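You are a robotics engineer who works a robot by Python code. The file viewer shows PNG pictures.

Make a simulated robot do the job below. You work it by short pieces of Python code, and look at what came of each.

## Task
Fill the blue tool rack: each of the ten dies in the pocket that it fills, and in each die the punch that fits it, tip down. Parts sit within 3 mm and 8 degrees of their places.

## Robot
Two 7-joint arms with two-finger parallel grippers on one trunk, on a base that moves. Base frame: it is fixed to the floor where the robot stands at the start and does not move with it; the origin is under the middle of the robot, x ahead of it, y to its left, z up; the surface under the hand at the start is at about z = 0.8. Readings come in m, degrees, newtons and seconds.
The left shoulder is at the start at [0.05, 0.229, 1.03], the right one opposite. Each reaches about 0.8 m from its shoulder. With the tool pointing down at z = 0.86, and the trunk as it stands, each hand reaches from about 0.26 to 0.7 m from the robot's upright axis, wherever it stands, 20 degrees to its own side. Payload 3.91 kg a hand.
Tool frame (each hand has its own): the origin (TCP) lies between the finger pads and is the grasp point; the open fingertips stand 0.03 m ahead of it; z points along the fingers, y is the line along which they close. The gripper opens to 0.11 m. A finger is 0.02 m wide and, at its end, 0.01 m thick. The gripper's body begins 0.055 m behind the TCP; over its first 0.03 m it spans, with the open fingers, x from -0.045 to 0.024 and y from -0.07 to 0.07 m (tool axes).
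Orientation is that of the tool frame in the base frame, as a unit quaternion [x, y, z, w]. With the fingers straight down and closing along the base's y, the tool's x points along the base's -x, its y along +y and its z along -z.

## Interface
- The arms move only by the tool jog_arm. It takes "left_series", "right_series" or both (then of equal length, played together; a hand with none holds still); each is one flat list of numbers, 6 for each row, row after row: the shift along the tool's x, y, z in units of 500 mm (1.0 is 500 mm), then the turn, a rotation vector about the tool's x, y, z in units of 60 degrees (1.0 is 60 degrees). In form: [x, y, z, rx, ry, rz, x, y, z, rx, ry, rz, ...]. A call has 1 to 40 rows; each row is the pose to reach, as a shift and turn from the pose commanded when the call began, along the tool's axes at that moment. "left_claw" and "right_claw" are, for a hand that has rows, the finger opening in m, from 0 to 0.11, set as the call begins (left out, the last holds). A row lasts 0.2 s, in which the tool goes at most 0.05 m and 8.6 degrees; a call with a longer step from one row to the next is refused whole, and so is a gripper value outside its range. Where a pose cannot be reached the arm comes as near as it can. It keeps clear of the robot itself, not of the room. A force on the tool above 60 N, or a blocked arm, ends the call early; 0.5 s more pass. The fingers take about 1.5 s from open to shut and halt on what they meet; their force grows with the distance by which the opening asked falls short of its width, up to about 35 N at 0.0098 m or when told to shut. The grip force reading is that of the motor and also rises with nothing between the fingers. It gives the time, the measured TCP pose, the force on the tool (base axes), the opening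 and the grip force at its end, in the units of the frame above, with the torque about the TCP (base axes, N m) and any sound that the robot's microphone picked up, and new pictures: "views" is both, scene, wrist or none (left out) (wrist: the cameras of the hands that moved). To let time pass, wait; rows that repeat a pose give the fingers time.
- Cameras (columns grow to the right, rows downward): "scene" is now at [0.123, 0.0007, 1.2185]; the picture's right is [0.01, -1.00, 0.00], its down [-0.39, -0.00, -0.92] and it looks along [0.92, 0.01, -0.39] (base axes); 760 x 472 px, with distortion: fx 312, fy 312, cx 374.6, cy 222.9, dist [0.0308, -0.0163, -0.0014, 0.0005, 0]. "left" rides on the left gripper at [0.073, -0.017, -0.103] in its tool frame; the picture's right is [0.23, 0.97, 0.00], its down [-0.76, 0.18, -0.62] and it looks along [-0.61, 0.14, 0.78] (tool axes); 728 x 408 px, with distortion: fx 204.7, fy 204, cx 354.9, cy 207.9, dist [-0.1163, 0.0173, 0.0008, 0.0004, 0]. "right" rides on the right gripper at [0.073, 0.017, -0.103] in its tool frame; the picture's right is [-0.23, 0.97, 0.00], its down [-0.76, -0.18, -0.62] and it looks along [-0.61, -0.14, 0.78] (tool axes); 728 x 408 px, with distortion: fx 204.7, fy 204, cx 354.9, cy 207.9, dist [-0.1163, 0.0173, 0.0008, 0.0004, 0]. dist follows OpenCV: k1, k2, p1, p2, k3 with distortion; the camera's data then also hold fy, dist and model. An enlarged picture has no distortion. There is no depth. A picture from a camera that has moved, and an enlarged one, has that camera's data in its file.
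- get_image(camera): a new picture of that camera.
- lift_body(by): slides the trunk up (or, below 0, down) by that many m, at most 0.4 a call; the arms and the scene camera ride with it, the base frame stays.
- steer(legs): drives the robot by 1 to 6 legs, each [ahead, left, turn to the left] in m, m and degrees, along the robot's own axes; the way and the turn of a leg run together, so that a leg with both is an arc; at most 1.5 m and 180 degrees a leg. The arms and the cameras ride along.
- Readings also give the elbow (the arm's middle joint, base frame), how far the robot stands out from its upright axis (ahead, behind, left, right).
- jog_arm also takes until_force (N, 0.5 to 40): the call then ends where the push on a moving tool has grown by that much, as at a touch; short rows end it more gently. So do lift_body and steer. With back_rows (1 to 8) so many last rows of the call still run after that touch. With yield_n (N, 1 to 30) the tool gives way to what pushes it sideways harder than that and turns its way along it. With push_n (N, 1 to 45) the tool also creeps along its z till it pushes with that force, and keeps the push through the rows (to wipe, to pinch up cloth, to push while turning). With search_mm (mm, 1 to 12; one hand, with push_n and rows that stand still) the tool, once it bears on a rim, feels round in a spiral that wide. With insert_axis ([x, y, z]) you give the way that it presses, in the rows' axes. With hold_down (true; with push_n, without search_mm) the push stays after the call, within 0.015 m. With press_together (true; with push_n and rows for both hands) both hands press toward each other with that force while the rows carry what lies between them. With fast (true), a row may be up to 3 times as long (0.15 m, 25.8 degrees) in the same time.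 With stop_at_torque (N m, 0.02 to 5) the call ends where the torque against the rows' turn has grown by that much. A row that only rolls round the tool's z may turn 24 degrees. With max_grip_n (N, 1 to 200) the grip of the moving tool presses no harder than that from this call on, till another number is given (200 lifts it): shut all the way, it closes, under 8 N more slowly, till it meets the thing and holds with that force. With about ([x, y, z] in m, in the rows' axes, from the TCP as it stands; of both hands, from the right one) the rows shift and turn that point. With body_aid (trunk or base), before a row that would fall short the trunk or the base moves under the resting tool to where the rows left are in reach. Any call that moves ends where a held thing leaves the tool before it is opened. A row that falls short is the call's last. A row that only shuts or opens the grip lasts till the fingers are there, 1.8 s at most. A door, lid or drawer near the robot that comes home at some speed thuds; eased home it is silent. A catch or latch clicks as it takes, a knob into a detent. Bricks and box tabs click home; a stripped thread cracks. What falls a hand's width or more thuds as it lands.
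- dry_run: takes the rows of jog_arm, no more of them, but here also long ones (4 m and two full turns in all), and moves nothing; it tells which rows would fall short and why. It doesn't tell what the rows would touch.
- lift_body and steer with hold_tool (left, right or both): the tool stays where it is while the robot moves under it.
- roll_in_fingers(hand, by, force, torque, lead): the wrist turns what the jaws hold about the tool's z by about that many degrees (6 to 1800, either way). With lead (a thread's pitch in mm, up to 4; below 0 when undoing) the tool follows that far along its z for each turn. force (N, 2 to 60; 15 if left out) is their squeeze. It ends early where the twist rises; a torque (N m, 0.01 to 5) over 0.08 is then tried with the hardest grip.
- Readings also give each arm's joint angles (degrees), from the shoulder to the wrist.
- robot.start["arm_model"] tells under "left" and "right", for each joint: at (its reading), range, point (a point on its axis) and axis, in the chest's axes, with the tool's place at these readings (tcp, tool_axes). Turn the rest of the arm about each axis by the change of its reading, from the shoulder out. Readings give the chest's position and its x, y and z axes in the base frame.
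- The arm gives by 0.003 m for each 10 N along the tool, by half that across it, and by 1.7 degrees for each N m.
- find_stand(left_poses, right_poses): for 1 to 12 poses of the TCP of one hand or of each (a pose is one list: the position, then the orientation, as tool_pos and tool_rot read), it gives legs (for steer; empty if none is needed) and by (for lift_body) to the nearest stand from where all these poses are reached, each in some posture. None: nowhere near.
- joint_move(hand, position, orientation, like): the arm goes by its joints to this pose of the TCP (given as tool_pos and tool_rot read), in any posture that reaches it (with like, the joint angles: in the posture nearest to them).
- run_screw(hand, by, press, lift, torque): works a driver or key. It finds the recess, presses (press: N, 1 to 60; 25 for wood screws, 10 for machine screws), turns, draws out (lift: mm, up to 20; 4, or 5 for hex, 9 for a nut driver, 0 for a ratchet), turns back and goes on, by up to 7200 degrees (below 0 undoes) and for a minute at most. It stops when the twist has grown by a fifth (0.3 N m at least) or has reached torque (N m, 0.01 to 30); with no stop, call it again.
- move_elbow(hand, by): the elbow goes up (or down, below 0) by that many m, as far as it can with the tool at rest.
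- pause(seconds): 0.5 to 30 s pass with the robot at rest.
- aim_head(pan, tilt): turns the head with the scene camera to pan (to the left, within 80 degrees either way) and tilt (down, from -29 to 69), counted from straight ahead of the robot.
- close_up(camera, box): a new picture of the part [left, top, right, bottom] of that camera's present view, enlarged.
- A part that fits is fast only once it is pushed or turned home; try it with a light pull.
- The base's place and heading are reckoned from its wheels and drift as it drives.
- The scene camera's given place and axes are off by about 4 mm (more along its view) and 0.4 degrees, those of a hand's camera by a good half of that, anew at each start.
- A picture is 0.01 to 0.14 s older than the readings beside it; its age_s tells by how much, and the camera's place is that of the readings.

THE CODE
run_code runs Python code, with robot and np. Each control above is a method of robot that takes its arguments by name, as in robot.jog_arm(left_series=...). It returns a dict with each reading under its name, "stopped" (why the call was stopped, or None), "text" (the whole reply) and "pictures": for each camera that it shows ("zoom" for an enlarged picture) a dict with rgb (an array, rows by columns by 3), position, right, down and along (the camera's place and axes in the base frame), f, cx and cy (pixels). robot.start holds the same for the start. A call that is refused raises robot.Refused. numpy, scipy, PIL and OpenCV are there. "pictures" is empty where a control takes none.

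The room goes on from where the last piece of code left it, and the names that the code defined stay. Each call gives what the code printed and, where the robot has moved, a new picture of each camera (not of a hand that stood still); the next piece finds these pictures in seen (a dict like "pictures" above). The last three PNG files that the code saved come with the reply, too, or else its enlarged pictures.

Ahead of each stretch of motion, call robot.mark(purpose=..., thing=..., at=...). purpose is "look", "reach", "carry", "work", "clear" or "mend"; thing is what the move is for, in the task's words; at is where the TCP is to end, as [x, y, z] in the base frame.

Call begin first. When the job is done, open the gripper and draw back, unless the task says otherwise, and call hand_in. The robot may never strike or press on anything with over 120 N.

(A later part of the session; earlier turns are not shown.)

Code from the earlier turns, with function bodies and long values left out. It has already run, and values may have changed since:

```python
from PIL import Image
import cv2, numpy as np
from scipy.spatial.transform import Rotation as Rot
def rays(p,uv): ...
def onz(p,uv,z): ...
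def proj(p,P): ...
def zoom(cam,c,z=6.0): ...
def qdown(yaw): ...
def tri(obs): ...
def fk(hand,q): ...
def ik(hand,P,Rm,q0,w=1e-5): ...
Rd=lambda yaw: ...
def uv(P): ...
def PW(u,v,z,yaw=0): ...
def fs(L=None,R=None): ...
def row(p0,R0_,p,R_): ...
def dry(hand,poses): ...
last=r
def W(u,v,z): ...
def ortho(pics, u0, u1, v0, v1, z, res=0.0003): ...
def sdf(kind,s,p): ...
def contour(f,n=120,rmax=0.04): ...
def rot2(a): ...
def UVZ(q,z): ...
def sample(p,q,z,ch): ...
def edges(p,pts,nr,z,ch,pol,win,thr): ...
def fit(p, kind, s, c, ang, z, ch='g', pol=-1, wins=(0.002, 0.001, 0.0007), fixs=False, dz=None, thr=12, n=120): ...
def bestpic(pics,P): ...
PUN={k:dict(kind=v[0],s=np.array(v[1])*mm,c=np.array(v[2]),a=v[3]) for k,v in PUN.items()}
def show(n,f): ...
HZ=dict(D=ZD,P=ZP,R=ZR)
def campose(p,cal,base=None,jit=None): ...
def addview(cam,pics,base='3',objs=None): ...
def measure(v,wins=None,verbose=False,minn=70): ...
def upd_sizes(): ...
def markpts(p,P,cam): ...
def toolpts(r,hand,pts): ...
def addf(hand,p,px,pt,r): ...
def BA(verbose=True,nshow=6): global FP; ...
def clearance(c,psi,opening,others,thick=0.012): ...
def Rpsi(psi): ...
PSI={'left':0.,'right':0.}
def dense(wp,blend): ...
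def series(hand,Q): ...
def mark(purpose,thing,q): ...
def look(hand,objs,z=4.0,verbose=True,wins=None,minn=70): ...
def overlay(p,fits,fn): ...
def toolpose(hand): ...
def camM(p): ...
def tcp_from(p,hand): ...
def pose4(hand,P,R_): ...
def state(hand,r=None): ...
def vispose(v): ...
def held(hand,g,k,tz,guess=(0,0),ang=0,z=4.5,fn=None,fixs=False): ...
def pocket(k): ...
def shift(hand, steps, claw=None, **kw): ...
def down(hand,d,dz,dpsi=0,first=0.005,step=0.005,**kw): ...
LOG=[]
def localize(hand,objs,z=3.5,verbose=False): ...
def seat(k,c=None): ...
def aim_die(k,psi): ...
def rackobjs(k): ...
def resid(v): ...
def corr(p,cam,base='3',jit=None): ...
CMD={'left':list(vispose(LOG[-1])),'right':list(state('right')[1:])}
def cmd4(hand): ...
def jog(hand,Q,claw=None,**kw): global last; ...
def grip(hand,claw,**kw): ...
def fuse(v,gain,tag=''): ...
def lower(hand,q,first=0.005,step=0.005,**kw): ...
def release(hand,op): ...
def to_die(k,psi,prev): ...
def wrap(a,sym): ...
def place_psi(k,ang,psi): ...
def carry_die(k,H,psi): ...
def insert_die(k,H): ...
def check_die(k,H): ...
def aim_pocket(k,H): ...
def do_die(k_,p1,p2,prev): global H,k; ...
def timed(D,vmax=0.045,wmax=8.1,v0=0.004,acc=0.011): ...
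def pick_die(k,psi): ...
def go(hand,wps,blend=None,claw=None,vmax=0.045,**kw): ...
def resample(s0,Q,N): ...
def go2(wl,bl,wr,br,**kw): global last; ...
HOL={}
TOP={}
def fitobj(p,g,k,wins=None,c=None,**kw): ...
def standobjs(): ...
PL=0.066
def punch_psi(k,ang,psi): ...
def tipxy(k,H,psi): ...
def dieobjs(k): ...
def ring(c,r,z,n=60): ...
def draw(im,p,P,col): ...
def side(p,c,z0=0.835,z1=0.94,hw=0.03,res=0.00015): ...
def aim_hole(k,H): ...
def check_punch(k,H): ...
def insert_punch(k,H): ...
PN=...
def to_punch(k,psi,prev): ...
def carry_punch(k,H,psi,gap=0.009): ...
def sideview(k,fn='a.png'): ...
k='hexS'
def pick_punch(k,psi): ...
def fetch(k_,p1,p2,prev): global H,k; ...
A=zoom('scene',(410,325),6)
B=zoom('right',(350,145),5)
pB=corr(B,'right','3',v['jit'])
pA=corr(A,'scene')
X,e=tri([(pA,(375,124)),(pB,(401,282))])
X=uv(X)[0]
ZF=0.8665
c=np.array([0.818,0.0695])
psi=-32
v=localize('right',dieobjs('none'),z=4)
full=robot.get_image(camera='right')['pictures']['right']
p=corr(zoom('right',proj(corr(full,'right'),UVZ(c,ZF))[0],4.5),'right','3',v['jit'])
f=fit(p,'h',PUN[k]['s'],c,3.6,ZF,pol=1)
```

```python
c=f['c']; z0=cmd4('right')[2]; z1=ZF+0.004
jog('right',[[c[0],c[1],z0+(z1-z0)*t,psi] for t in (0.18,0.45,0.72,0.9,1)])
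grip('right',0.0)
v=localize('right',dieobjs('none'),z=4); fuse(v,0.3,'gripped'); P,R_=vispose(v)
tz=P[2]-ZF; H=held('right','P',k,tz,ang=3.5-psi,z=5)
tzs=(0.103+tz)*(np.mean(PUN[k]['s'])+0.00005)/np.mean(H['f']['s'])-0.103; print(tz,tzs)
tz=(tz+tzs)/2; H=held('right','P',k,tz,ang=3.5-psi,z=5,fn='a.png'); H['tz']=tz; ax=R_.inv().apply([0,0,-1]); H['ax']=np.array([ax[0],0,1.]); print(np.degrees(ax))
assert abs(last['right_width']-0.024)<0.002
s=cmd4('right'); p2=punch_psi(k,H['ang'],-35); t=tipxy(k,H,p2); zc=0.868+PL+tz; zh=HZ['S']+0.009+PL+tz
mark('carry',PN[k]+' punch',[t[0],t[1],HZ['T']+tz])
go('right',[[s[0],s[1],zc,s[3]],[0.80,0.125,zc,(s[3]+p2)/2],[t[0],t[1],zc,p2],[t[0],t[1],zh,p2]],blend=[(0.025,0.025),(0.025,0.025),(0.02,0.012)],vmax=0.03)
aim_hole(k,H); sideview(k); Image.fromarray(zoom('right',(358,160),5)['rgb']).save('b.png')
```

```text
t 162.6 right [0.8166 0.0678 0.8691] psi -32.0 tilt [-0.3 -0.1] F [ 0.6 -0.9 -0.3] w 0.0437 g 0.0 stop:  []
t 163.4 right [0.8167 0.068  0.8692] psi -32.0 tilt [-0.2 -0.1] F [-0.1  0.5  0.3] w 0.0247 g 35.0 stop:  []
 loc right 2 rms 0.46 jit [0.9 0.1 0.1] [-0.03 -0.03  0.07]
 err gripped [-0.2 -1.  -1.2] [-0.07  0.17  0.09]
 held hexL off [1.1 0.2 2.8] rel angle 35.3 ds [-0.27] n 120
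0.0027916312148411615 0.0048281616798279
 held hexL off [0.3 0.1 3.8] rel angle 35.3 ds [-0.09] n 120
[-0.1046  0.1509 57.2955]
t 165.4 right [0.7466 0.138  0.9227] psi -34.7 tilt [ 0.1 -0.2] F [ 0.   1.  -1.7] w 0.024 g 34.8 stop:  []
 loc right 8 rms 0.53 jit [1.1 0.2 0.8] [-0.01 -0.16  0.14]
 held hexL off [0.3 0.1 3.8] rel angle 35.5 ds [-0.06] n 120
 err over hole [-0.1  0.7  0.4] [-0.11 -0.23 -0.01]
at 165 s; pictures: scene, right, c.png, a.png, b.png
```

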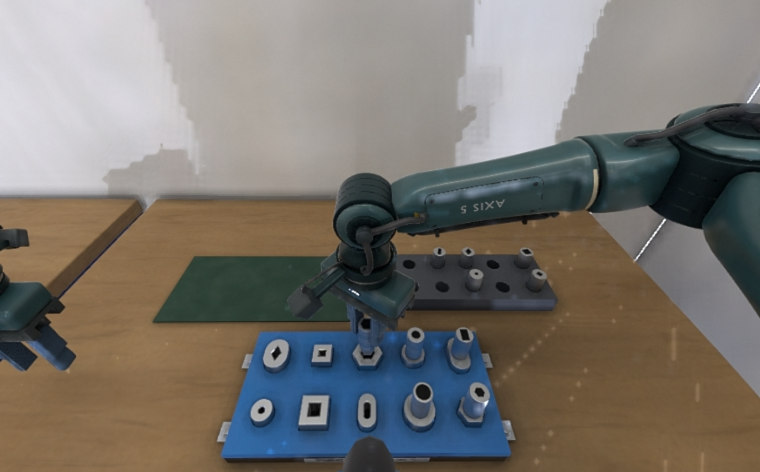

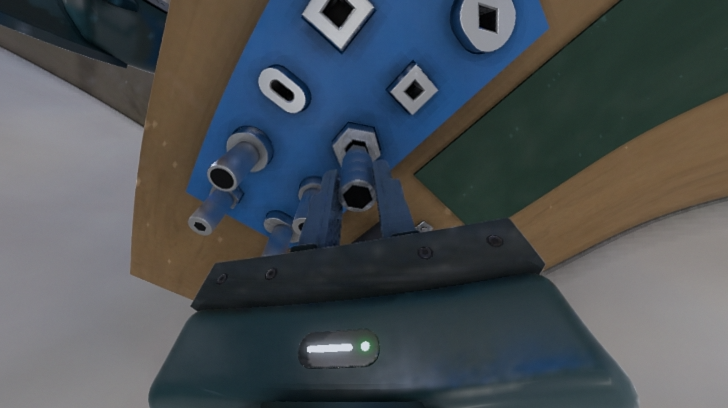

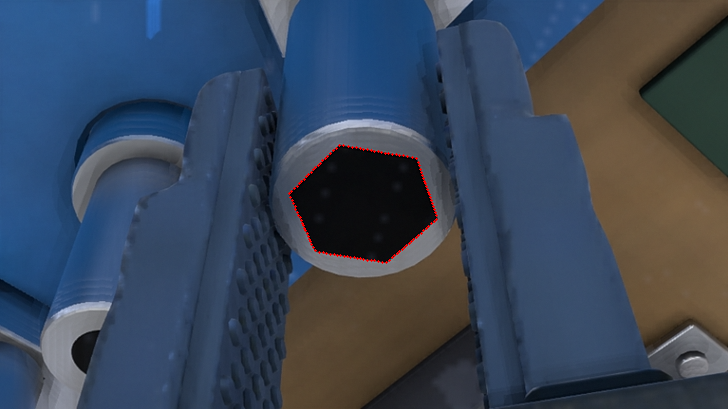

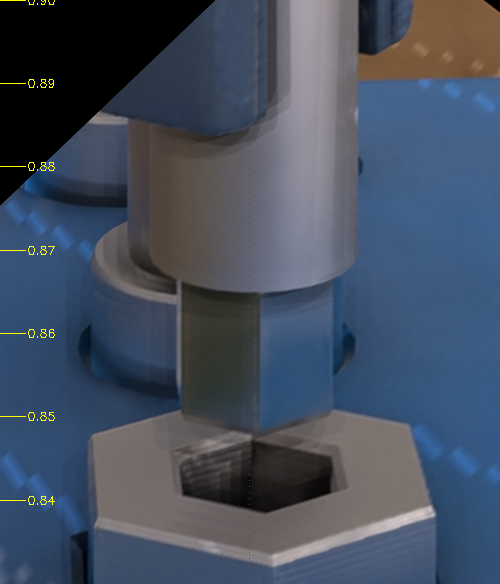

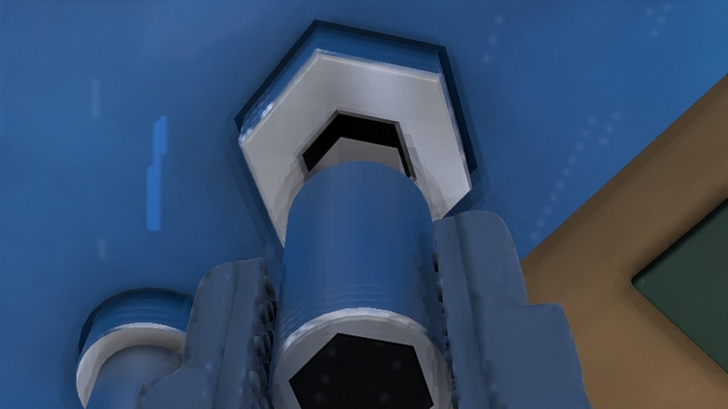

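```python
H['tz']=0.0045; H['off']=held('right','P',k,H['tz'],guess=H['off'][:2],ang=H['ang'],z=5)['off']
print(insert_punch(k,H))
```

```text
held hexL off [-0.2 -0.   4.5] rel angle 35.3 ds [0.05] n 120
t 167.0 right [0.7457 0.1379 0.897 ] psi -34.6 tilt [-0.1 -0. ] F [-0.6 -0.2  2. ] w 0.024 g 35.6 stop:  []
 loc right 7 rms 1.18 jit [ 1.9 -0.8  0.3] [-0.07 -0.25  0.05]
 err seated [ 0.2 -0.8  2.2] [-0.   -0.15  0.25]
 held hexL off [-0.2 -0.   4.5] rel angle 35.5 ds [0.03] n 120
 punch top [0.7482 0.1372 0.893 ] over seat 0.7 from hole [ 0.1 -0.7] angle 0.2
True
at 167 s; pictures: scene, right, c.png
```

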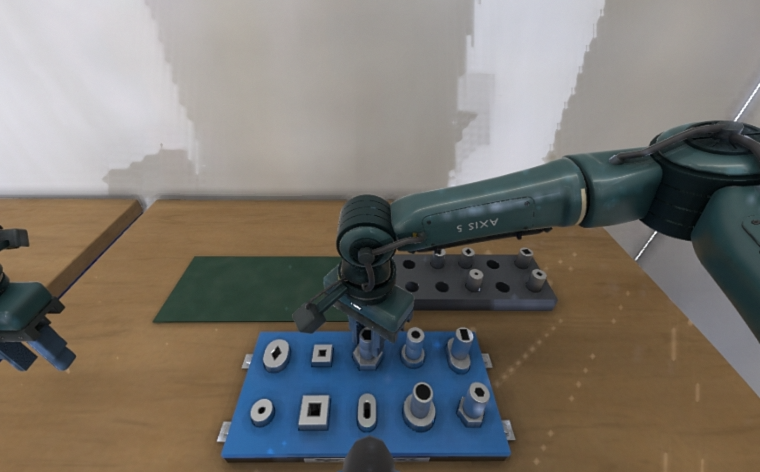

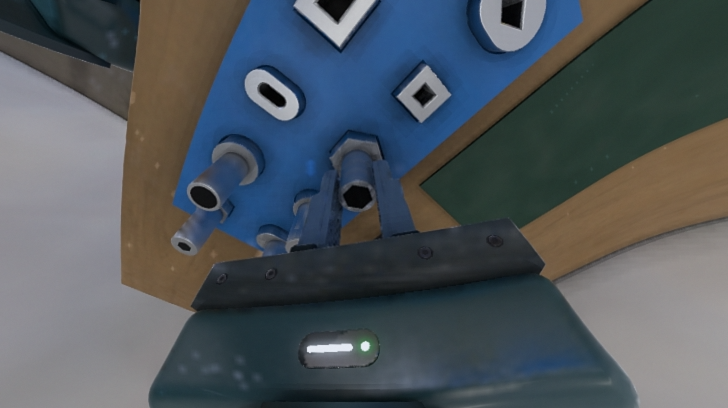

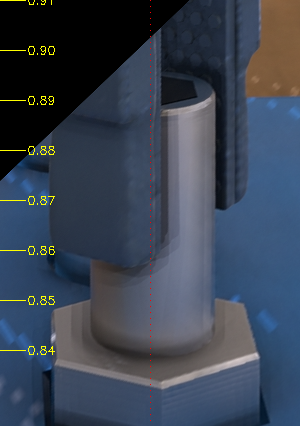

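```python
PG=0.025
def carry_punch(k,H,psi,gap=0.009):
    s=cmd4('right'); psi=punch_psi(k,H['ang'],psi); t=tipxy(k,H,psi); tz=H['tz']
    zc=HZ['P']+0.011+PL+tz; zh=HZ['S']+gap+PL+tz; O=np.array([d['c'] for d in TOP.values()]); best=None
    for uu in np.arange(0.70,0.85,0.01):
        for vv in np.arange(0.05,0.30,0.01):
            l1=np.hypot(uu-s[0],vv-s[1]); l2=np.hypot(uu-t[0],vv-t[1])
            if best is not None and l1+l2>=best[0]: continue
            wp=[[s[0],s[1],zc,s[3]],[uu,vv,zc,s[3]+(psi-s[3])*l1/(l1+l2)],[t[0],t[1],zc,psi],[t[0],t[1],zh,psi]]; bl=[(0.022,0.03),(0.07,0.07),(0.025,0.02)]
            D=dense([s]+wp,bl); cl=np.linalg.norm(D[:,None,:2]-O[None],axis=2).min()
            if cl>=0.046: best=(l1+l2,wp,bl,cl)
    print(' via',np.round(best[1][1][:2],2),'clear',round(best[3],3))
    mark('carry',PN[k]+' punch',[t[0],t[1],HZ['T']+tz])
    go('right',best[1],blend=best[2],vmax=0.036)
fetch('oblN',-40,-26,'hexL')
```

```text
t 168.0 right [0.7457 0.138  0.8971] psi -34.6 tilt [-0.1 -0.1] F [-0.2 -0.3 -0.7] w 0.0402 g 0.0 stop:  []
t 170.6 right [ 0.9496 -0.001   0.9123] psi -39.6 tilt [-0.3 -0.1] F [ 0.   0.2 -0.6] w 0.0402 g 0.2 stop:  []
 loc right 2 rms 0.31 jit [ 1.6 -1.   1.1] [-0.19 -0.11  0.02]
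 err over punch [ 1.1 -1.   0.3] [-0.21  0.11  0.38]
 aim oblN n 120 moved [-0.1  0.1] -0.1 ds [0.02 0.11]
t 171.8 right [ 0.9503 -0.0004  0.873 ] psi -40.2 tilt [-0.3  0.3] F [ 0.1 -0.1 -0.7] w 0.0402 g 0.0 stop:  []
t 172.5 right [ 0.9503 -0.0005  0.8732] psi -40.2 tilt [-0.2  0.3] F [-0.5 -0.3 -0.3] w 0.0242 g 35.4 stop:  []
 loc right 1 rms 0.08 jit [ 0.3 -0.2  0.1] [-0.03 -0.01  0.03]
 held oblN off [-0.4 -0.2  4.5] rel angle 26.9 ds [0.11 0.34] n 120
 tz 4.5 by size 3.0
 held oblN off [ 0.1 -0.1  3.8] rel angle 27.0 ds [0.09 0.2 ] n 120
 axis in tool [-0.4  -0.09]
 via [0.75 0.21] clear 0.05
t 176.1 right [0.6679 0.1378 0.9216] psi -26.8 tilt [-0.4  0.1] F [ 0.4 -0.3 -2.1] w 0.0242 g 35.3 stop:  []
 loc right 8 rms 1.02 jit [0.8 0.  0.5] [-0.   -0.09  0.  ]
 held oblN off [ 0.1 -0.1  3.8] rel angle 27.0 ds [0.09 0.19] n 120
 err over hole [ 1.2  1.2 -1. ] [ 0.09  0.33 -0.34]
at 176 s; pictures: scene, right, c.png, a.png, b.png
```

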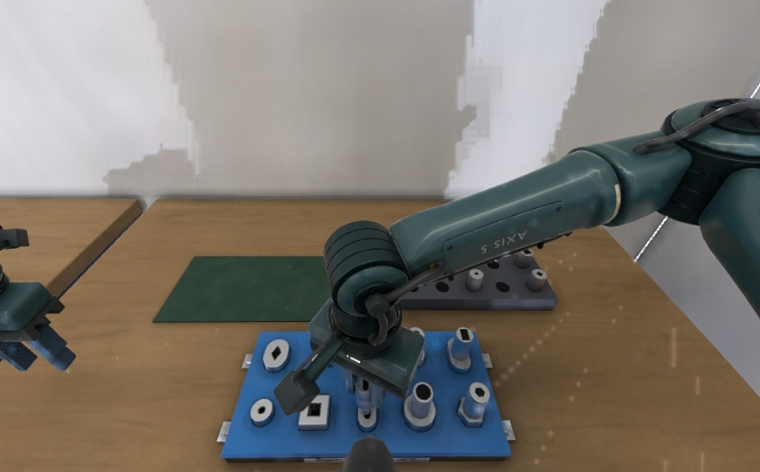

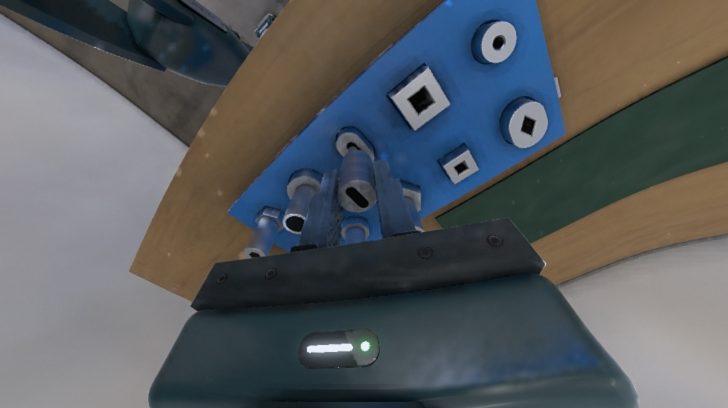

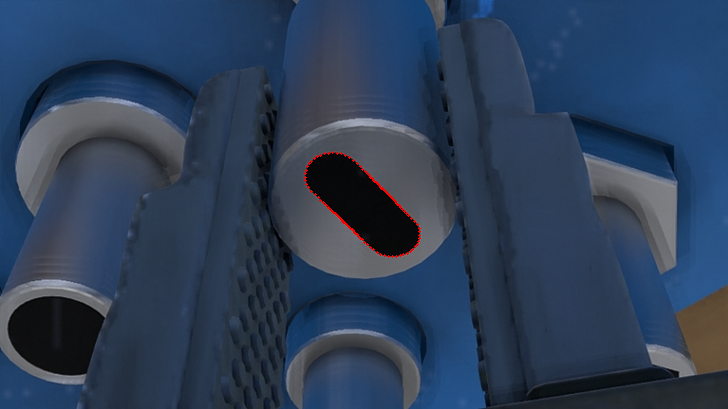

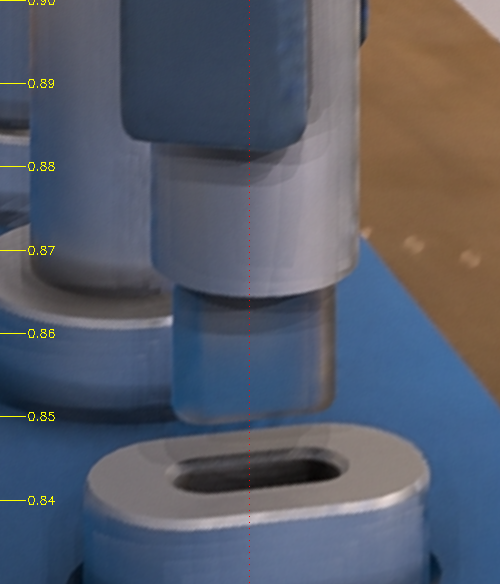

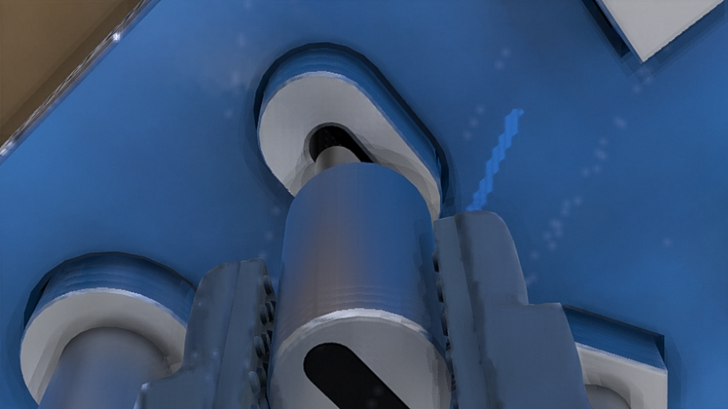

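```python
print(insert_punch(k,H))
```

```text
t 177.6 right [0.6666 0.137  0.896 ] psi -26.3 tilt [0.1 0.1] F [ 0.2 -0.8  0.3] w 0.0242 g 35.0 stop:  []
 loc right 8 rms 1.07 jit [1.2 0.2 0.4] [ 0.02 -0.06 -0.01]
 err seated [0.1 0.5 1.8] [ 0.1  -0.14  0.15]
 held oblN off [ 0.  -0.1  3.8] rel angle 26.7 ds [0.09 0.27] n 120
 punch top [0.6677 0.1371 0.8927] over seat 0.3 from hole [-0.3  0.7] angle -0.1
True
at 178 s; pictures: scene, right, c.png
```

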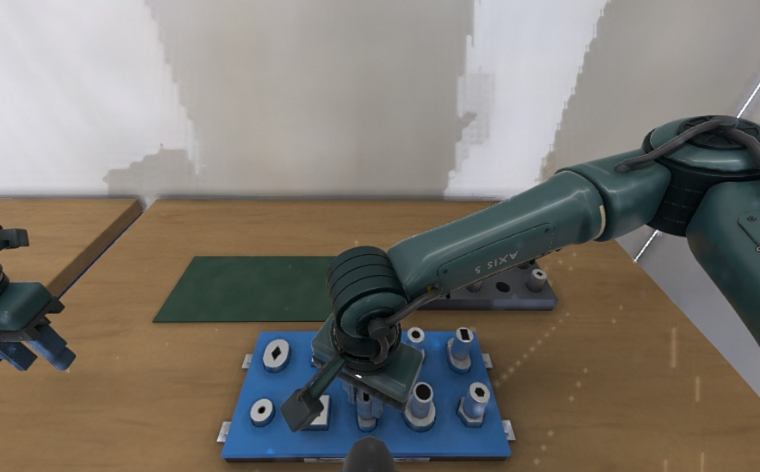

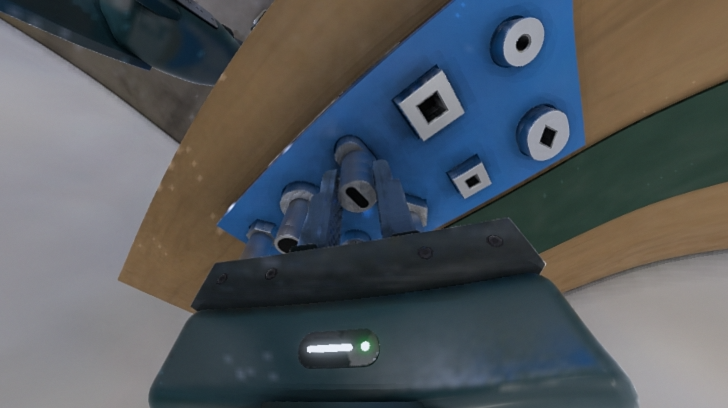

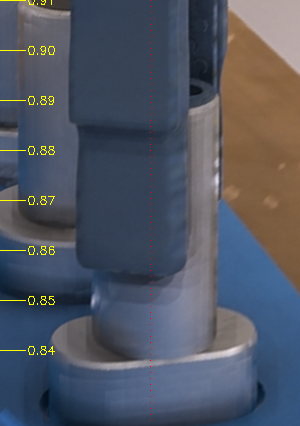

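```python
fetch('sqL',-25,-38,'oblN'); print(insert_punch(k,H))
```

```text
t 178.2 right [0.667  0.1369 0.8953] psi -26.2 tilt [0.1 0.2] F [-0.   0.5 -0.7] w 0.0402 g 0.0 stop:  []
t 181.7 right [ 0.9513 -0.1723  0.9127] psi -25.1 tilt [-0.3  0.1] F [-0.2 -0.3 -0.4] w 0.0402 g 0.1 stop:  []
 loc right 3 rms 0.14 jit [ 1.3 -0.7  0.7] [-0.1  -0.11 -0.03]
 err over punch [-0.3  1.9  0.2] [ 0.    0.11 -0.15]
 aim sqL n 120 moved [-0.  0.] -0.1 ds [0.04]
t 182.9 right [ 0.9539 -0.1737  0.8734] psi -24.6 tilt [0.3 0.2] F [1.1 0.9 0.1] w 0.0402 g 0.0 stop:  []
t 183.7 right [ 0.9538 -0.174   0.8731] psi -24.6 tilt [0.3 0.1] F [-0.  -0.2 -0.2] w 0.0243 g 34.8 stop:  []
 loc right 2 rms 0.19 jit [-0.5 -0.5  0.7] [-0.01  0.02 -0.04]
 err gripped [ 0.2  0.5 -0.1] [ 0.11 -0.25  0.34]
 held sqL off [ 0.1 -0.1  4.4] rel angle 38.3 ds [0.06] n 120
 tz 4.4 by size 4.3
 held sqL off [ 0.2 -0.1  4.3] rel angle 38.3 ds [0.05] n 120
 axis in tool [ 0.18 -0.21]
 via [0.8  0.18] clear 0.049
t 188.2 right [0.6671 0.2057 0.9247] psi -37.1 tilt [0.1 0.1] F [ 0.6  0.4 -1.8] w 0.0243 g 35.0 stop:  []
 loc right 4 rms 0.54 jit [ 1.6  0.2 -0.2] [-0.01 -0.15  0.07]
 held sqL off [ 0.1 -0.1  4.3] rel angle 38.4 ds [0.05] n 120
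 err over hole [ 0.9 -0.5  0.9] [ 0.12 -0.24  0.24]
t 189.8 right [0.6663 0.2059 0.8959] psi -37.3 tilt [0. 0.] F [-0.4 -0.9  2.9] w 0.0243 g 34.8 stop:  []
 loc right 5 rms 0.64 jit [1.6 0.5 0.6] [-0.   -0.21  0.13]
 err seated [0.3 0.1 1.4] [ 0.08 -0.21  0.11]
 held sqL off [ 0.1 -0.1  4.3] rel angle 38.4 ds [0.05] n 120
 punch top [0.6682 0.2067 0.8923] over seat -0.1 from hole [ 0.4 -0.1] angle 0.2
True
at 190 s; pictures: scene, right, a.png, b.png, c.png
```

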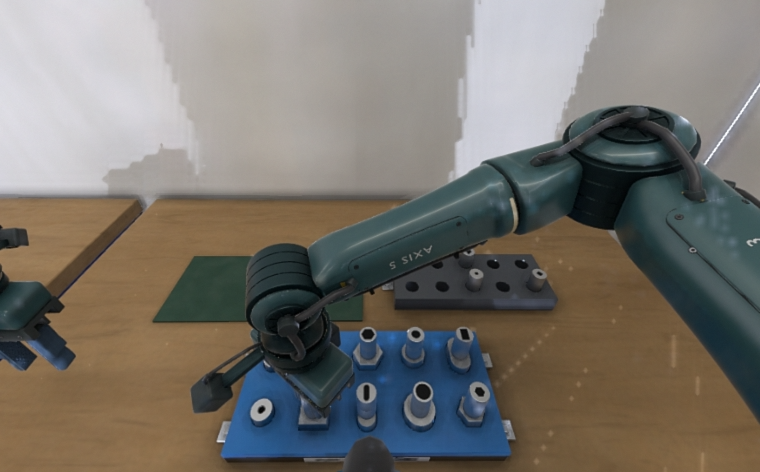

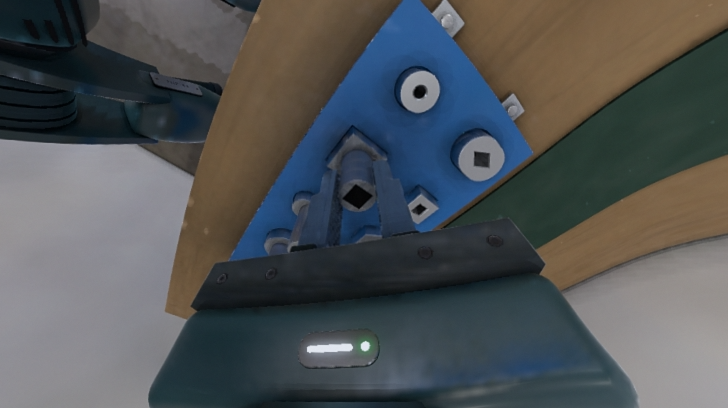

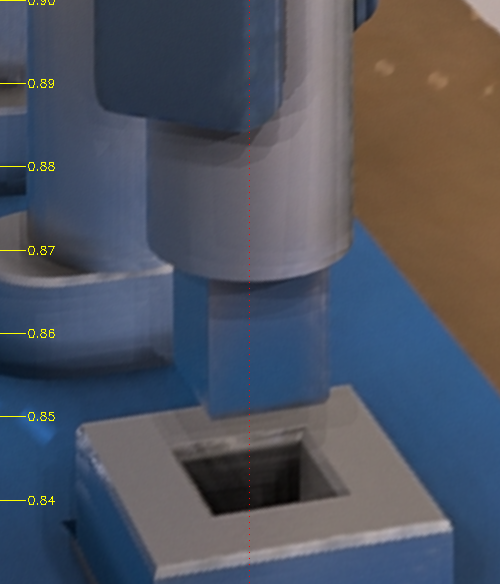

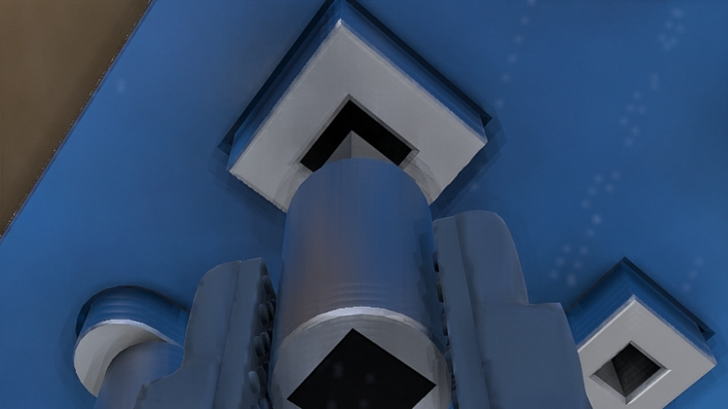

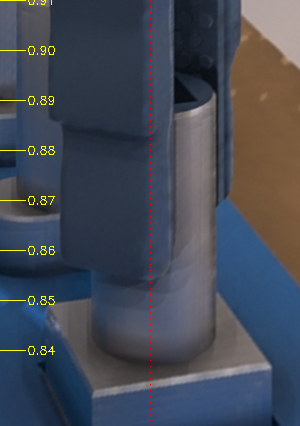

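```python
fetch('rndS',-22,-10,'sqL'); resid(LOG[-1])
```

```text
t 190.8 right [0.6663 0.2059 0.8961] psi -37.3 tilt [-0.1  0. ] F [ 0.4 -0.2  0.3] w 0.0405 g 0.1 stop:  []
t 193.9 right [ 0.8884 -0.0619  0.9142] psi -22.3 tilt [-0.1  0. ] F [0.2 0.2 0.3] w 0.0405 g 0.1 stop:  []
 loc right 2 rms 0.31 jit [ 0.7 -0.1 -0.5] [ 0.07 -0.07 -0.02]
 err over punch [-2.3 -1.8  0.3] [ 0.12  0.07 -0.27]
 aim rndS n 120 moved [-0.1  0.1] 0.0 ds [0.08]
t 195.0 right [ 0.8904 -0.0599  0.8735] psi -21.8 tilt [-0. -0.] F [-0.2 -1.1  0.6] w 0.0405 g 0.1 stop:  []
t 195.7 right [ 0.8903 -0.06    0.8734] psi -21.8 tilt [-0. -0.] F [1.  0.5 0.4] w 0.0243 g 34.5 stop:  []
 loc: nothing seen
 held rndS off [-0.1 -0.2  4.7] rel angle 22.0 ds [0.17] n 120
 tz 4.7 by size 2.9
 held rndS off [ 0.5 -0.   3.8] rel angle 22.0 ds [0.11] n 120
 axis in tool [-0.01  0.05]
 via [0.8  0.16] clear 0.047
t 198.1 right [0.8207 0.108  0.9497] psi -16.9 tilt [0.1 0.1] F [0.2 0.9 0.4] w 0.0001 g 25.9 stop: stopped in row 10 (right hand): the held thing left the tool; the commanded []
Traceback (most recent call last):
  File "code67", line 1, in <module>
    fetch('rndS',-22,-10,'sqL'); resid(LOG[-1])
    ~~~~~^^^^^^^^^^^^^^^^^^^^^^
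  File "code55", line 21, in fetch
    k=k_; to_punch(k,p1,prev); H=pick_punch(k,p1); carry_punch(k,H,p2); aim_hole(k,H); sideview(k)
                                                   ~~~~~~~~~~~^^^^^^^^
  File "code64", line 15, in carry_punch
    go('right',best[1],blend=best[2],vmax=0.036)
    ~~^^^^^^^^^^^^^^^^^^^^^^^^^^^^^^^^^^^^^^^^^^
  File "code46", line 7, in go
    r=jog(hand,Q,claw,**kw); assert not r['stopped'],r['stopped']; return r
                                    ^^^^^^^^^^^^^^^^
AssertionError: stopped in row 10 (right hand): the held thing left the tool; the commanded pose is now the measured one
at 198 s; pictures: scene, right, 1164_zoom.png, 1167_zoom.png, 1169_zoom.png
```

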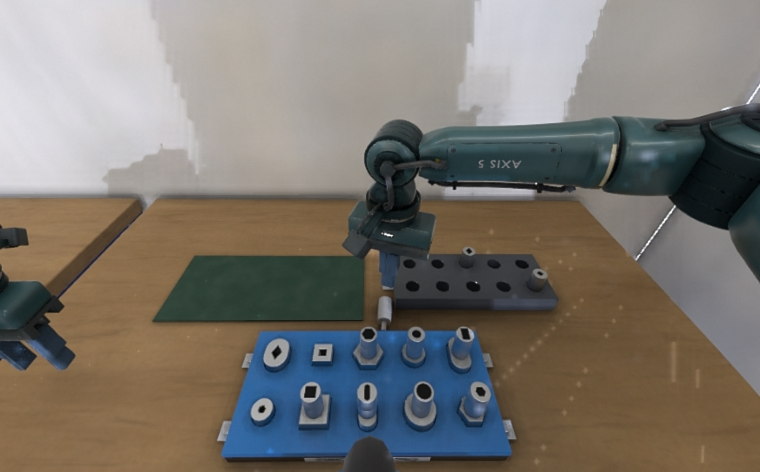

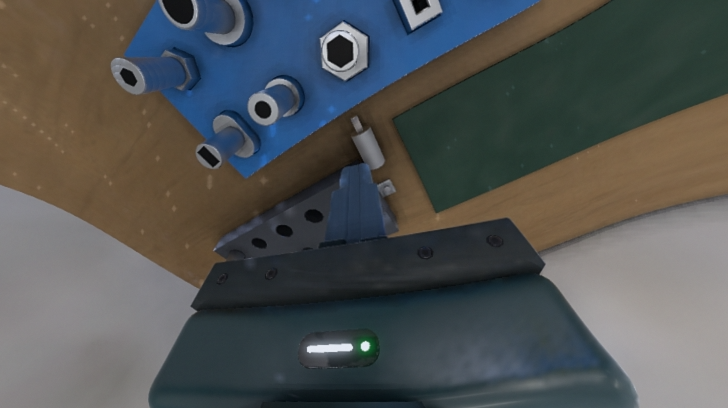

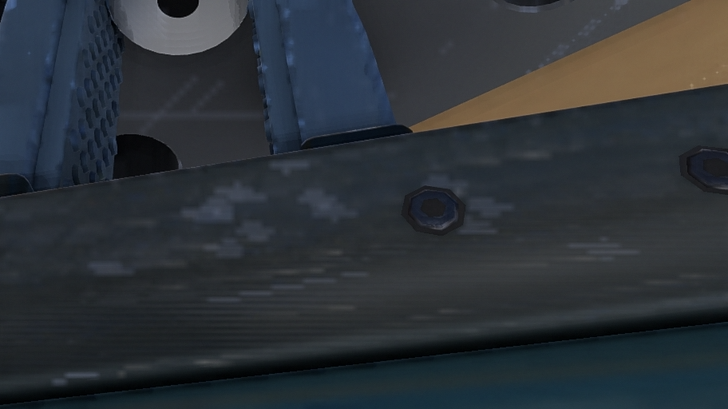

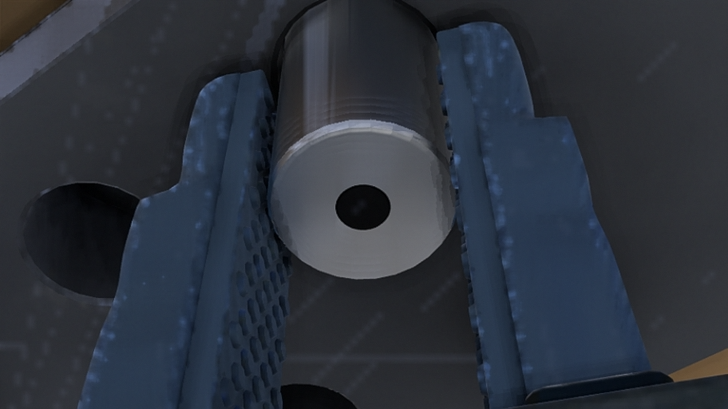

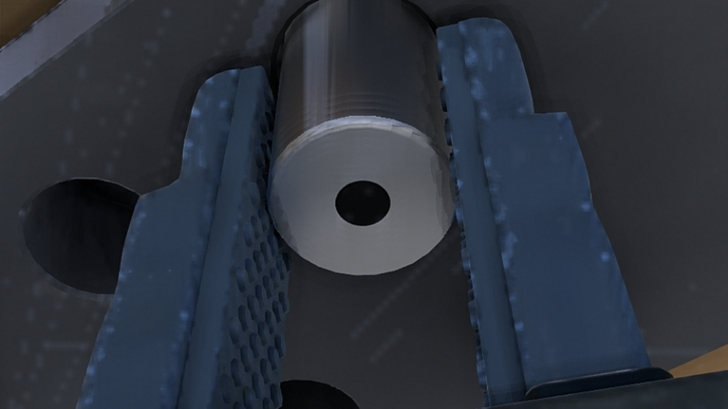

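```python
print([l for l in last['text'].split('\n') if 'heard' in l])
v=localize('right',dieobjs('none'),z=4); resid(v); fuse(v,0.6,'after stop')
A=zoom('scene',(390,312),6); B=zoom('right',(370,150),4)
pA=corr(A,'scene'); pB=corr(B,'right','3',v['jit'])
ZT=0.8005
def grid(im,u1,v1,res,step=0.02):
    im=im.copy()
    for uu in np.arange(np.floor(u1/step)*step,u1-im.shape[0]*res,-step): y=int(round((u1-uu)/res)); im[y,::4]=(255,255,0); cv2.putText(im,'%.2f'%uu,(2,y-2),0,0.4,(255,255,0),1)
    for vv in np.arange(np.floor(v1/step)*step,v1-im.shape[1]*res,-step): x=int(round((v1-vv)/res)); im[::4,x]=(255,255,0); cv2.putText(im,'%.2f'%vv,(x+2,12),0,0.4,(255,255,0),1)
    return im
Image.fromarray(np.hstack([grid(ortho([p],0.78,0.93,0.04,0.175,ZT+0.012,0.0002),0.93,0.175,0.0002) for p in (pA,pB)])).save('a.png')
Image.fromarray(A['rgb']).save('b.png'); Image.fromarray(B['rgb']).save('c.png')
```

```text
[]
 loc right 4 rms 0.37 jit [0.6 0.5 0.4] [-0.01 -0.05 -0.01]
   T hexS [ 0.1 -0.1] 120 [0.]
   T oblL [-0.1  0.1] 120 [ 0.  -0.1]
   T rndM [0.  0.1] 120 [-0.]
   T hexL [-0.2 -0.3] 120 [-0.1]
 err after stop [ 0.7 -2.1  0.1] [ 0.02 -0.1   0.01]
Traceback (most recent call last):
  File "code68", line 12, in <module>
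    Image.fromarray(np.hstack([grid(ortho([p],0.78,0.93,0.04,0.175,ZT+0.012,0.0002),0.93,0.175,0.0002) for p in (pA,pB)])).save('a.png')
                               ~~~~^^^^^^^^^^^^^^^^^^^^^^^^^^^^^^^^^^^^^^^^^^^^^^^^^^^^^^^^^^^^^^^^^^^
  File "code68", line 10, in grid
    for vv in np.arange(np.floor(v1/step)*step,v1-im.shape[1]*res,-step): x=int(round((v1-vv)/res)); im[::4,x]=(255,255,0); cv2.putText(im,'%.2f'%vv,(x+2,12),0,0.4,(255,255,0),1)
                                                                                                     ~~^^^^^^^
IndexError: index 675 is out of bounds for axis 1 with size 675
at 199 s; pictures: 1178_zoom.png, 1179_zoom.png, 1180_zoom.png
```

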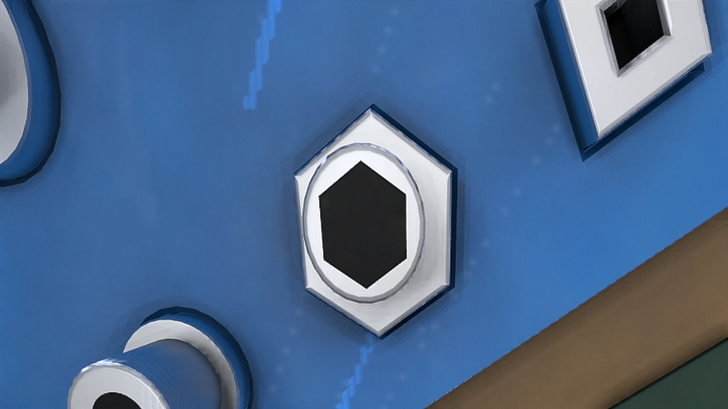

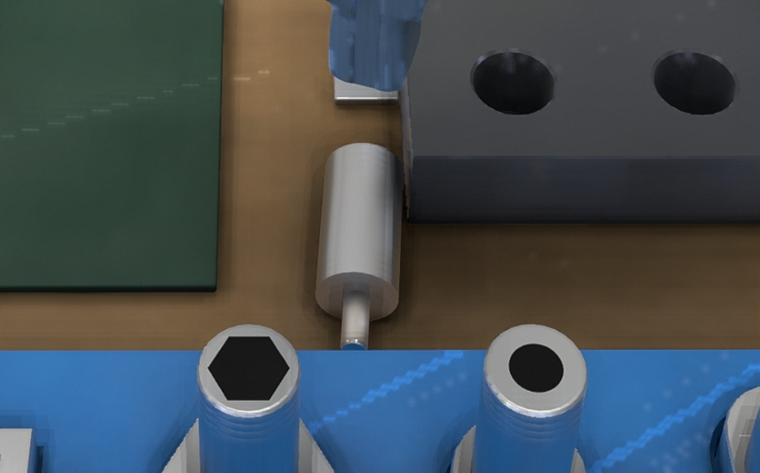

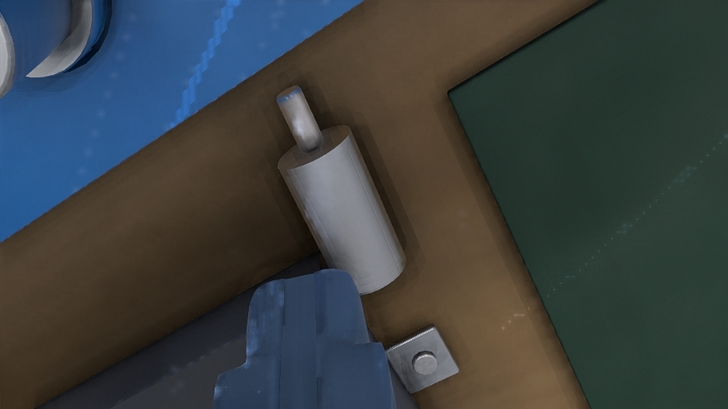

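```python
def grid(im,u1,v1,res,step=0.02):
    im=im.copy()
    for uu in np.arange(np.floor(u1/step)*step,u1-(im.shape[0]-1)*res,-step): y=int(round((u1-uu)/res)); im[y,::4]=(255,255,0); cv2.putText(im,'%.2f'%uu,(2,y-2),0,0.4,(255,255,0),1)
    for vv in np.arange(np.floor(v1/step)*step,v1-(im.shape[1]-1)*res,-step): x=int(round((v1-vv)/res)); im[::4,x]=(255,255,0); cv2.putText(im,'%.2f'%vv,(x+2,12),0,0.4,(255,255,0),1)
    return im
A0=A; A=zoom('scene',(390,312),6); B=zoom('right',(370,150),4); print(np.abs(A['rgb'].astype(int)-A0['rgb']).mean())
pA=corr(A,'scene'); pB=corr(B,'right','3',v['jit'])
Image.fromarray(np.hstack([grid(ortho([p],0.78,0.93,0.04,0.175,ZT+0.012,0.0002),0.93,0.175,0.0002) for p in (pA,pB)])).save('a.png')
print('stand bottom corner',uv(onz(pA,[(407,221)],ZT)),'top corner',[uv(onz(pA,[(412,156)],z))[0] for z in (0.830,0.833,0.836)])
print('mat corner',uv(tri([(pA,(216,287)),(pB,(449,92))])[0]), uv(onz(pA,[(216,291)],ZT)))
print('shoulder centre',tri([(pA,(357,297)),(pB,(315,147))]), uv(tri([(pA,(357,297)),(pB,(315,147))])[0]))
Image.fromarray(A['rgb']).save('b.png')
```

```text
0.8427784577723378
stand bottom corner [[0.8598 0.0895 0.8005]] top corner [array([0.862 , 0.0893, 0.83  ]), array([0.8596, 0.0896, 0.833 ]), array([0.8572, 0.0898, 0.836 ])]
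mat corner [[0.8321 0.1493 0.8043]] [[0.8333 0.1491 0.8005]]
shoulder centre (array([ 0.802 , -0.2165,  0.8119]), [0.0003, 0.0003]) [[0.8238 0.1069 0.8119]]
at 199 s; pictures: a.png, b.png
```

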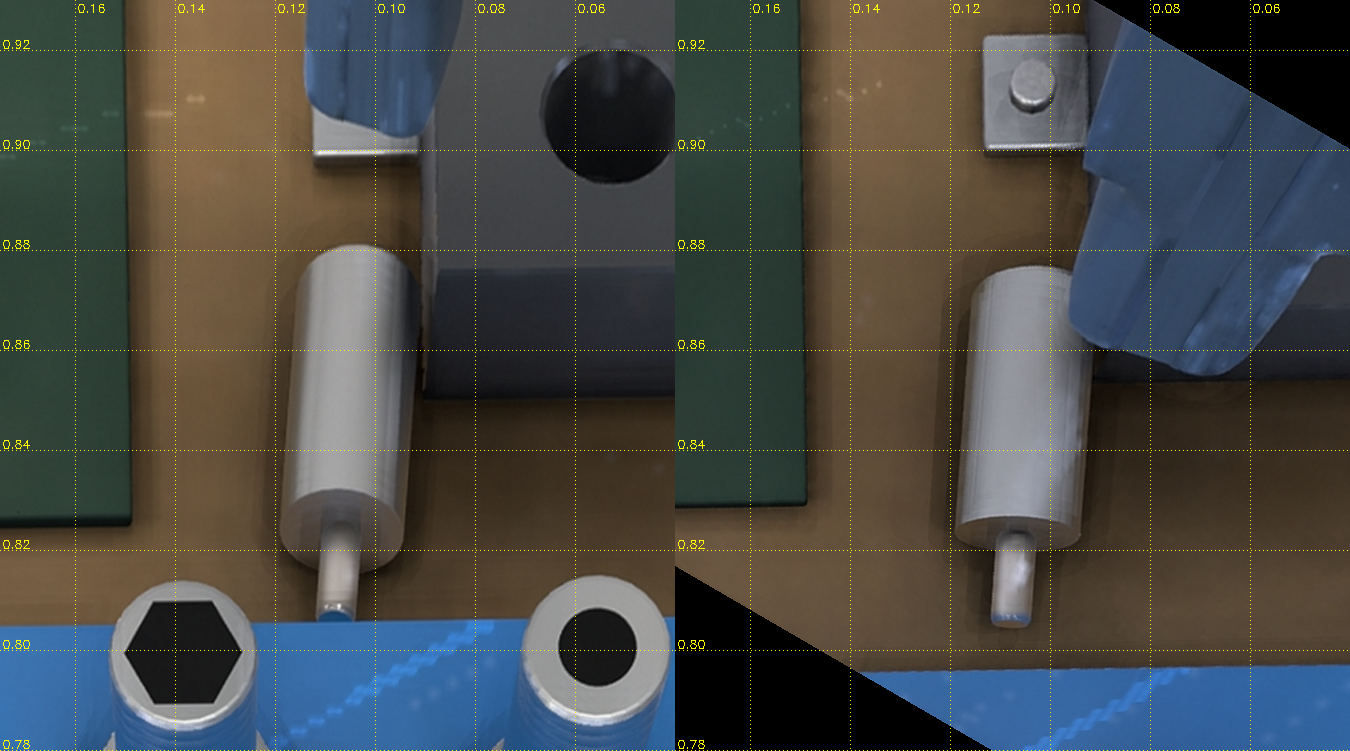

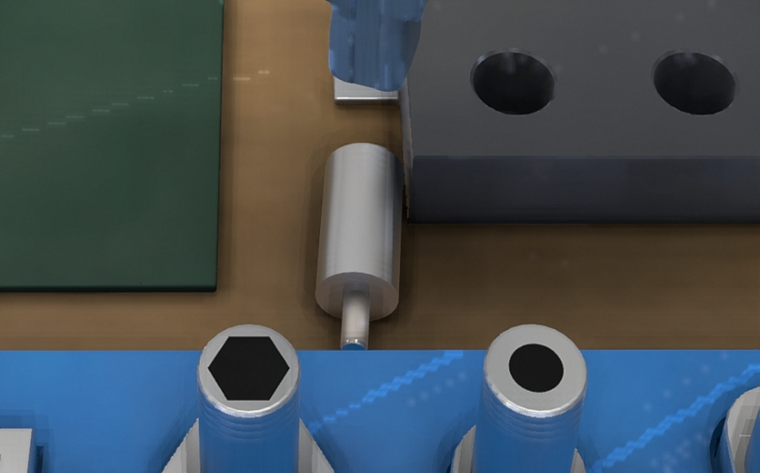

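```python
def Rlean(psi,th_): return Rpsi(psi)*Rot.from_euler('y',th_,degrees=True)
def plan(hand,wps,blend,vmax=0.04,wmax=8.0,start=None):
    P0,R0_=start or CMD[hand]
    A_=[np.r_[uv(P0)[0],0,0,0]]+[np.r_[p,np.degrees((R_*R0_.inv()).as_rotvec())] for p,R_ in wps]
    D=dense(A_,blend); Rs=Rot.from_rotvec(np.radians(D[:,3:]))
    ds=np.linalg.norm(np.diff(D[:,:3],axis=0),axis=1); dw=np.degrees((Rs[1:]*Rs[:-1].inv()).magnitude()); s=np.r_[0,np.cumsum(ds)]
    sm=(s[1:]+s[:-1])/2; vv=np.minimum(vmax,np.sqrt(0.004**2+2*0.011*np.minimum(sm,s[-1]-sm)))
    T=np.r_[0,np.cumsum(np.maximum(ds/vv,dw/wmax)+1e-9)]; N=max(1,int(np.ceil(T[-1])))
    Q=np.array([[np.interp(t,T,D[:,j]) for j in range(6)] for t in np.linspace(0,T[-1],N+1)[1:]])
    return [(W(*q[:3]),Rot.from_rotvec(np.radians(q[3:]))*R0_) for q in Q]
def ser(hand,poses): return [float(x) for P,R_ in poses for x in row(*CMD[hand],P,R_)]
BETA=22; PSG=176.5; hd=np.array([np.cos(np.radians(-3.5)),np.sin(np.radians(-3.5))]); SH=np.array([0.8238,0.1068]); ZA=0.812
b=np.radians(BETA); uc=0.8597-0.003-0.033*np.tan(b); zc_=ZT+0.0025
tu=uc-0.01*np.cos(b)+0.03*np.sin(b); tzz=zc_+0.01*np.sin(b)+0.03*np.cos(b); along=tu-SH[0]
G=np.r_[SH+hd*along,tzz]; RG=Rlean(PSG,-BETA); print('grasp',G,'near corner u',uc-0.02*np.cos(b))
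sh_t=RG.inv().apply(W(*SH,ZA)-W(*G)); ax_t=RG.inv().apply(-W(*hd,0)); print(sh_t,ax_t)
hc=HOL['rndS']['c']
for psi_i in (90,100,80):
    RI=Rlean(psi_i,90-BETA); I=uv(W(*hc,HZ['S'])-RI.apply(sh_t))[0]; print(psi_i,'insert',I,RI.apply(ax_t))
    poses=[(W(0.80,0.3,0.94),Rlean(180,-10)),(W(*(G+[0,0,0.05])),RG),(W(*G),RG),(W(*(G+[0,0,0.08])),RG)]
    poses+=plan('left',[(I+[0.03,0.02,0.065],RI),(I+[0,0,0.028],RI),(I,RI)],[(0.02,0.02),(0.001,0.001)],start=poses[-1])
    print(len(poses),robot.dry_run(left_series=ser('left',poses))['text'])
    q=np.array(last['left_joint angles']); ch=np.array(last['chest position']); Cm=np.array(last['chest axes']).T
    for i,(P,R_) in enumerate(poses):
        q,e=ik('left',Cm.T@(P-ch),Cm.T@R_.as_matrix(),q)
        if i in (2,8,13,len(poses)-1): print('  ',i,q.round(0),round(e,4),'elbow',uv(ch+Cm@fk('left',q)[2][3])[0],'wrist',uv(ch+Cm@fk('left',q)[2][5])[0])
```

```text
grasp [0.8453 0.1055 0.8346] near corner u 0.8248234574561041
[-0.0115 -0.      0.029 ] [-0.9272 -0.      0.3746]
90 insert [0.6666 0.2989 0.8659] [-0. -0. -1.]
23 left hand would fall short: row 2, 3, 4, 5, 6, 7, 8 (row 2: the arm would meet the other arm; short by 0.088 m and 5.0 degrees; another posture of the arm reaches the last pose; with body_aid the robot looks for a place from which the rows are in reach)
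   2 [  85.   -3. -107.   51.  -66.   88.   47.] 0.0 elbow [0.7295 0.3213 1.0944] wrist [0.9164 0.1011 1.0107]
   8 [  95.   29. -100.  102.  -78.   69.   42.] 0.0 elbow [0.7008 0.4937 1.1473] wrist [0.8146 0.2191 1.1024]
   13 [ 86.  61. -97. 125. -83.  45.   4.] 0.0 elbow [0.5895 0.6181 1.1141] wrist [0.7346 0.3581 1.0719]
   22 [  54.   80.  -93.  122.  -28.   38. -108.] 0.0 elbow [0.4802 0.6586 1.0854] wrist [0.6666 0.4751 0.9371]
100 insert [0.6627 0.2986 0.8659] [ 0. -0. -1.]
22 left hand would fall short: row 2, 3, 4, 5, 6, 7, 8 (row 2: the arm would meet the other arm; short by 0.088 m and 5.0 degrees; another posture of the arm reaches the last pose; with body_aid the robot looks for a place from which the rows are in reach)
   2 [  85.   -3. -107.   51.  -66.   88.   47.] 0.0 elbow [0.7295 0.3213 1.0944] wrist [0.9164 0.1011 1.0107]
   8 [  96.   31. -101.  105.  -81.   67.   46.] 0.0 elbow [0.6972 0.4999 1.1522] wrist [0.8013 0.2221 1.1034]
   13 [  88.   65. -101.  131.  -92.   39.   12.] 0.0 elbow [0.5694 0.6301 1.1204] wrist [0.7065 0.3677 1.0678]
   21 [  60.   84. -103.  127.  -19.   26. -115.] 0.0 elbow [0.4647 0.6627 1.0984] wrist [0.6321 0.472  0.9371]
80 insert [0.6706 0.2986 0.8659] [ 0. -0. -1.]
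23 left hand would fall short: row 2, 3, 4, 5, 6, 7, 8 (row 2: the arm would meet the other arm; short by 0.088 m and 5.0 degrees; another posture of the arm reaches the last pose; with body_aid the robot looks for a place from which the rows are in reach)
   2 [  85.   -3. -107.   51.  -66.   88.   47.] 0.0 elbow [0.7295 0.3213 1.0944] wrist [0.9164 0.1011 1.0107]
   8 [ 93.  30. -99. 100. -76.  69.  37.] 0.0 elbow [0.7007 0.4945 1.1415] wrist [0.8226 0.2227 1.1008]
   13 [ 82.  59. -93. 120. -74.  50.  -7.] 0.0 elbow [0.5958 0.6132 1.1044] wrist [0.7556 0.3608 1.0699]
   22 [  52.   75.  -86.  116.  -33.   50. -104.] 0.0 elbow [0.4994 0.6515 1.0694] wrist [0.7011 0.4721 0.9371]
at 199 s; pictures: scene
```

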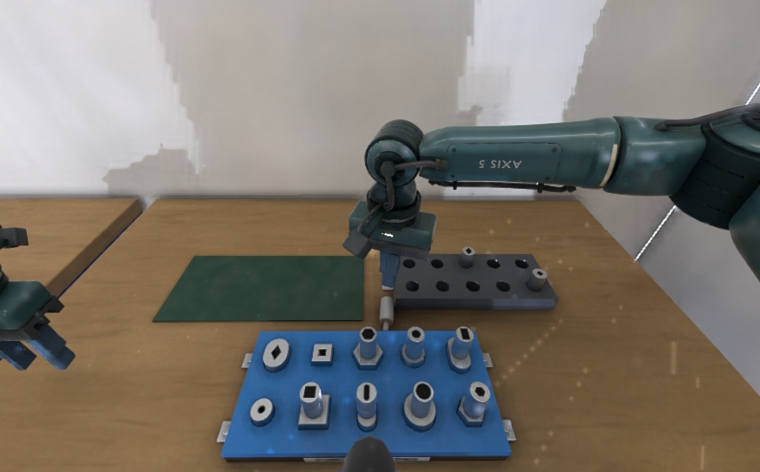

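```python
def play(P_,**kw):
    global last
    N=max(len(p) for p in P_.values()); S={h+'_series':ser(h,p+[p[-1]]*(N-len(p))) for h,p in P_.items()}
    t=robot.dry_run(**S)['text']; assert 'every row is in reach' in t,t
    r=robot.jog_arm(**S,**kw); last=r
    for h,p in P_.items():
        s,P,R_=state(h)
        if not r['stopped']: CMD[h]=list(p[-1])
        elif 'until_force' in kw: CMD[h]=[np.r_[p[-1][0][:2],P[2]],p[-1][1]]
        else: CMD[h]=[P,R_]
        print('t',r['t'],h,uv(P)[0],'rot err',np.degrees(uv((R_*p[-1][1].inv()).as_rotvec())[0]).round(1),'F',uv(np.array(r[h+'_force']))[0].round(1),'w',r[h+'_width'],'g',r[h+'_gripper_force'],'elbow',uv(np.array(r[h+'_elbow']))[0],r[h+'_joint angles'],r['stopped'])
    return r
CMD['left']=[(CMD['left'][0]+state('left')[1])/2,CMD['left'][1]]
c=PUN['sqS']['c']
pr=plan('right',[([c[0],c[1],0.95],Rpsi(-10)),([c[0],c[1],HZ['P']+0.044],Rpsi(-10))],[(0.05,0.025)])
pl=plan('left',[([0.845,0.27,0.94],Rlean(178,-13)),([G[0],G[1],0.925],RG),(G+[0,0,0.038],RG)],[(0.1,0.08),(0.05,0.03)])
print(len(pr),len(pl))
mark('mend','small round punch',G)
r=play({'left':pl,'right':pr},right_claw=0.040); PSI['right']=-10; PSI['left']=176.5
```

```text
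11 16
t 202.3 left [0.8466 0.1046 0.8714] rot err [-0.2  0.3  0.1] F [0.3 0.7 0.7] w 0.0404 g 0.1 elbow [0.7293 0.325  1.1248] [90.6, -3.2, -110.2, 53.1, -59.8, 88.9, 48.0] None
t 202.3 right [ 0.8919 -0.178   0.9149] rot err [-0.1 -0.1 -0. ] F [ 0.6 -0.6 -0.3] w 0.0401 g 0.1 elbow [ 0.6356 -0.3274  1.1488] [97.5, 51.1, -105.4, 85.9, -84.8, 80.7, -135.8] None
at 202 s; pictures: scene, right, left
```

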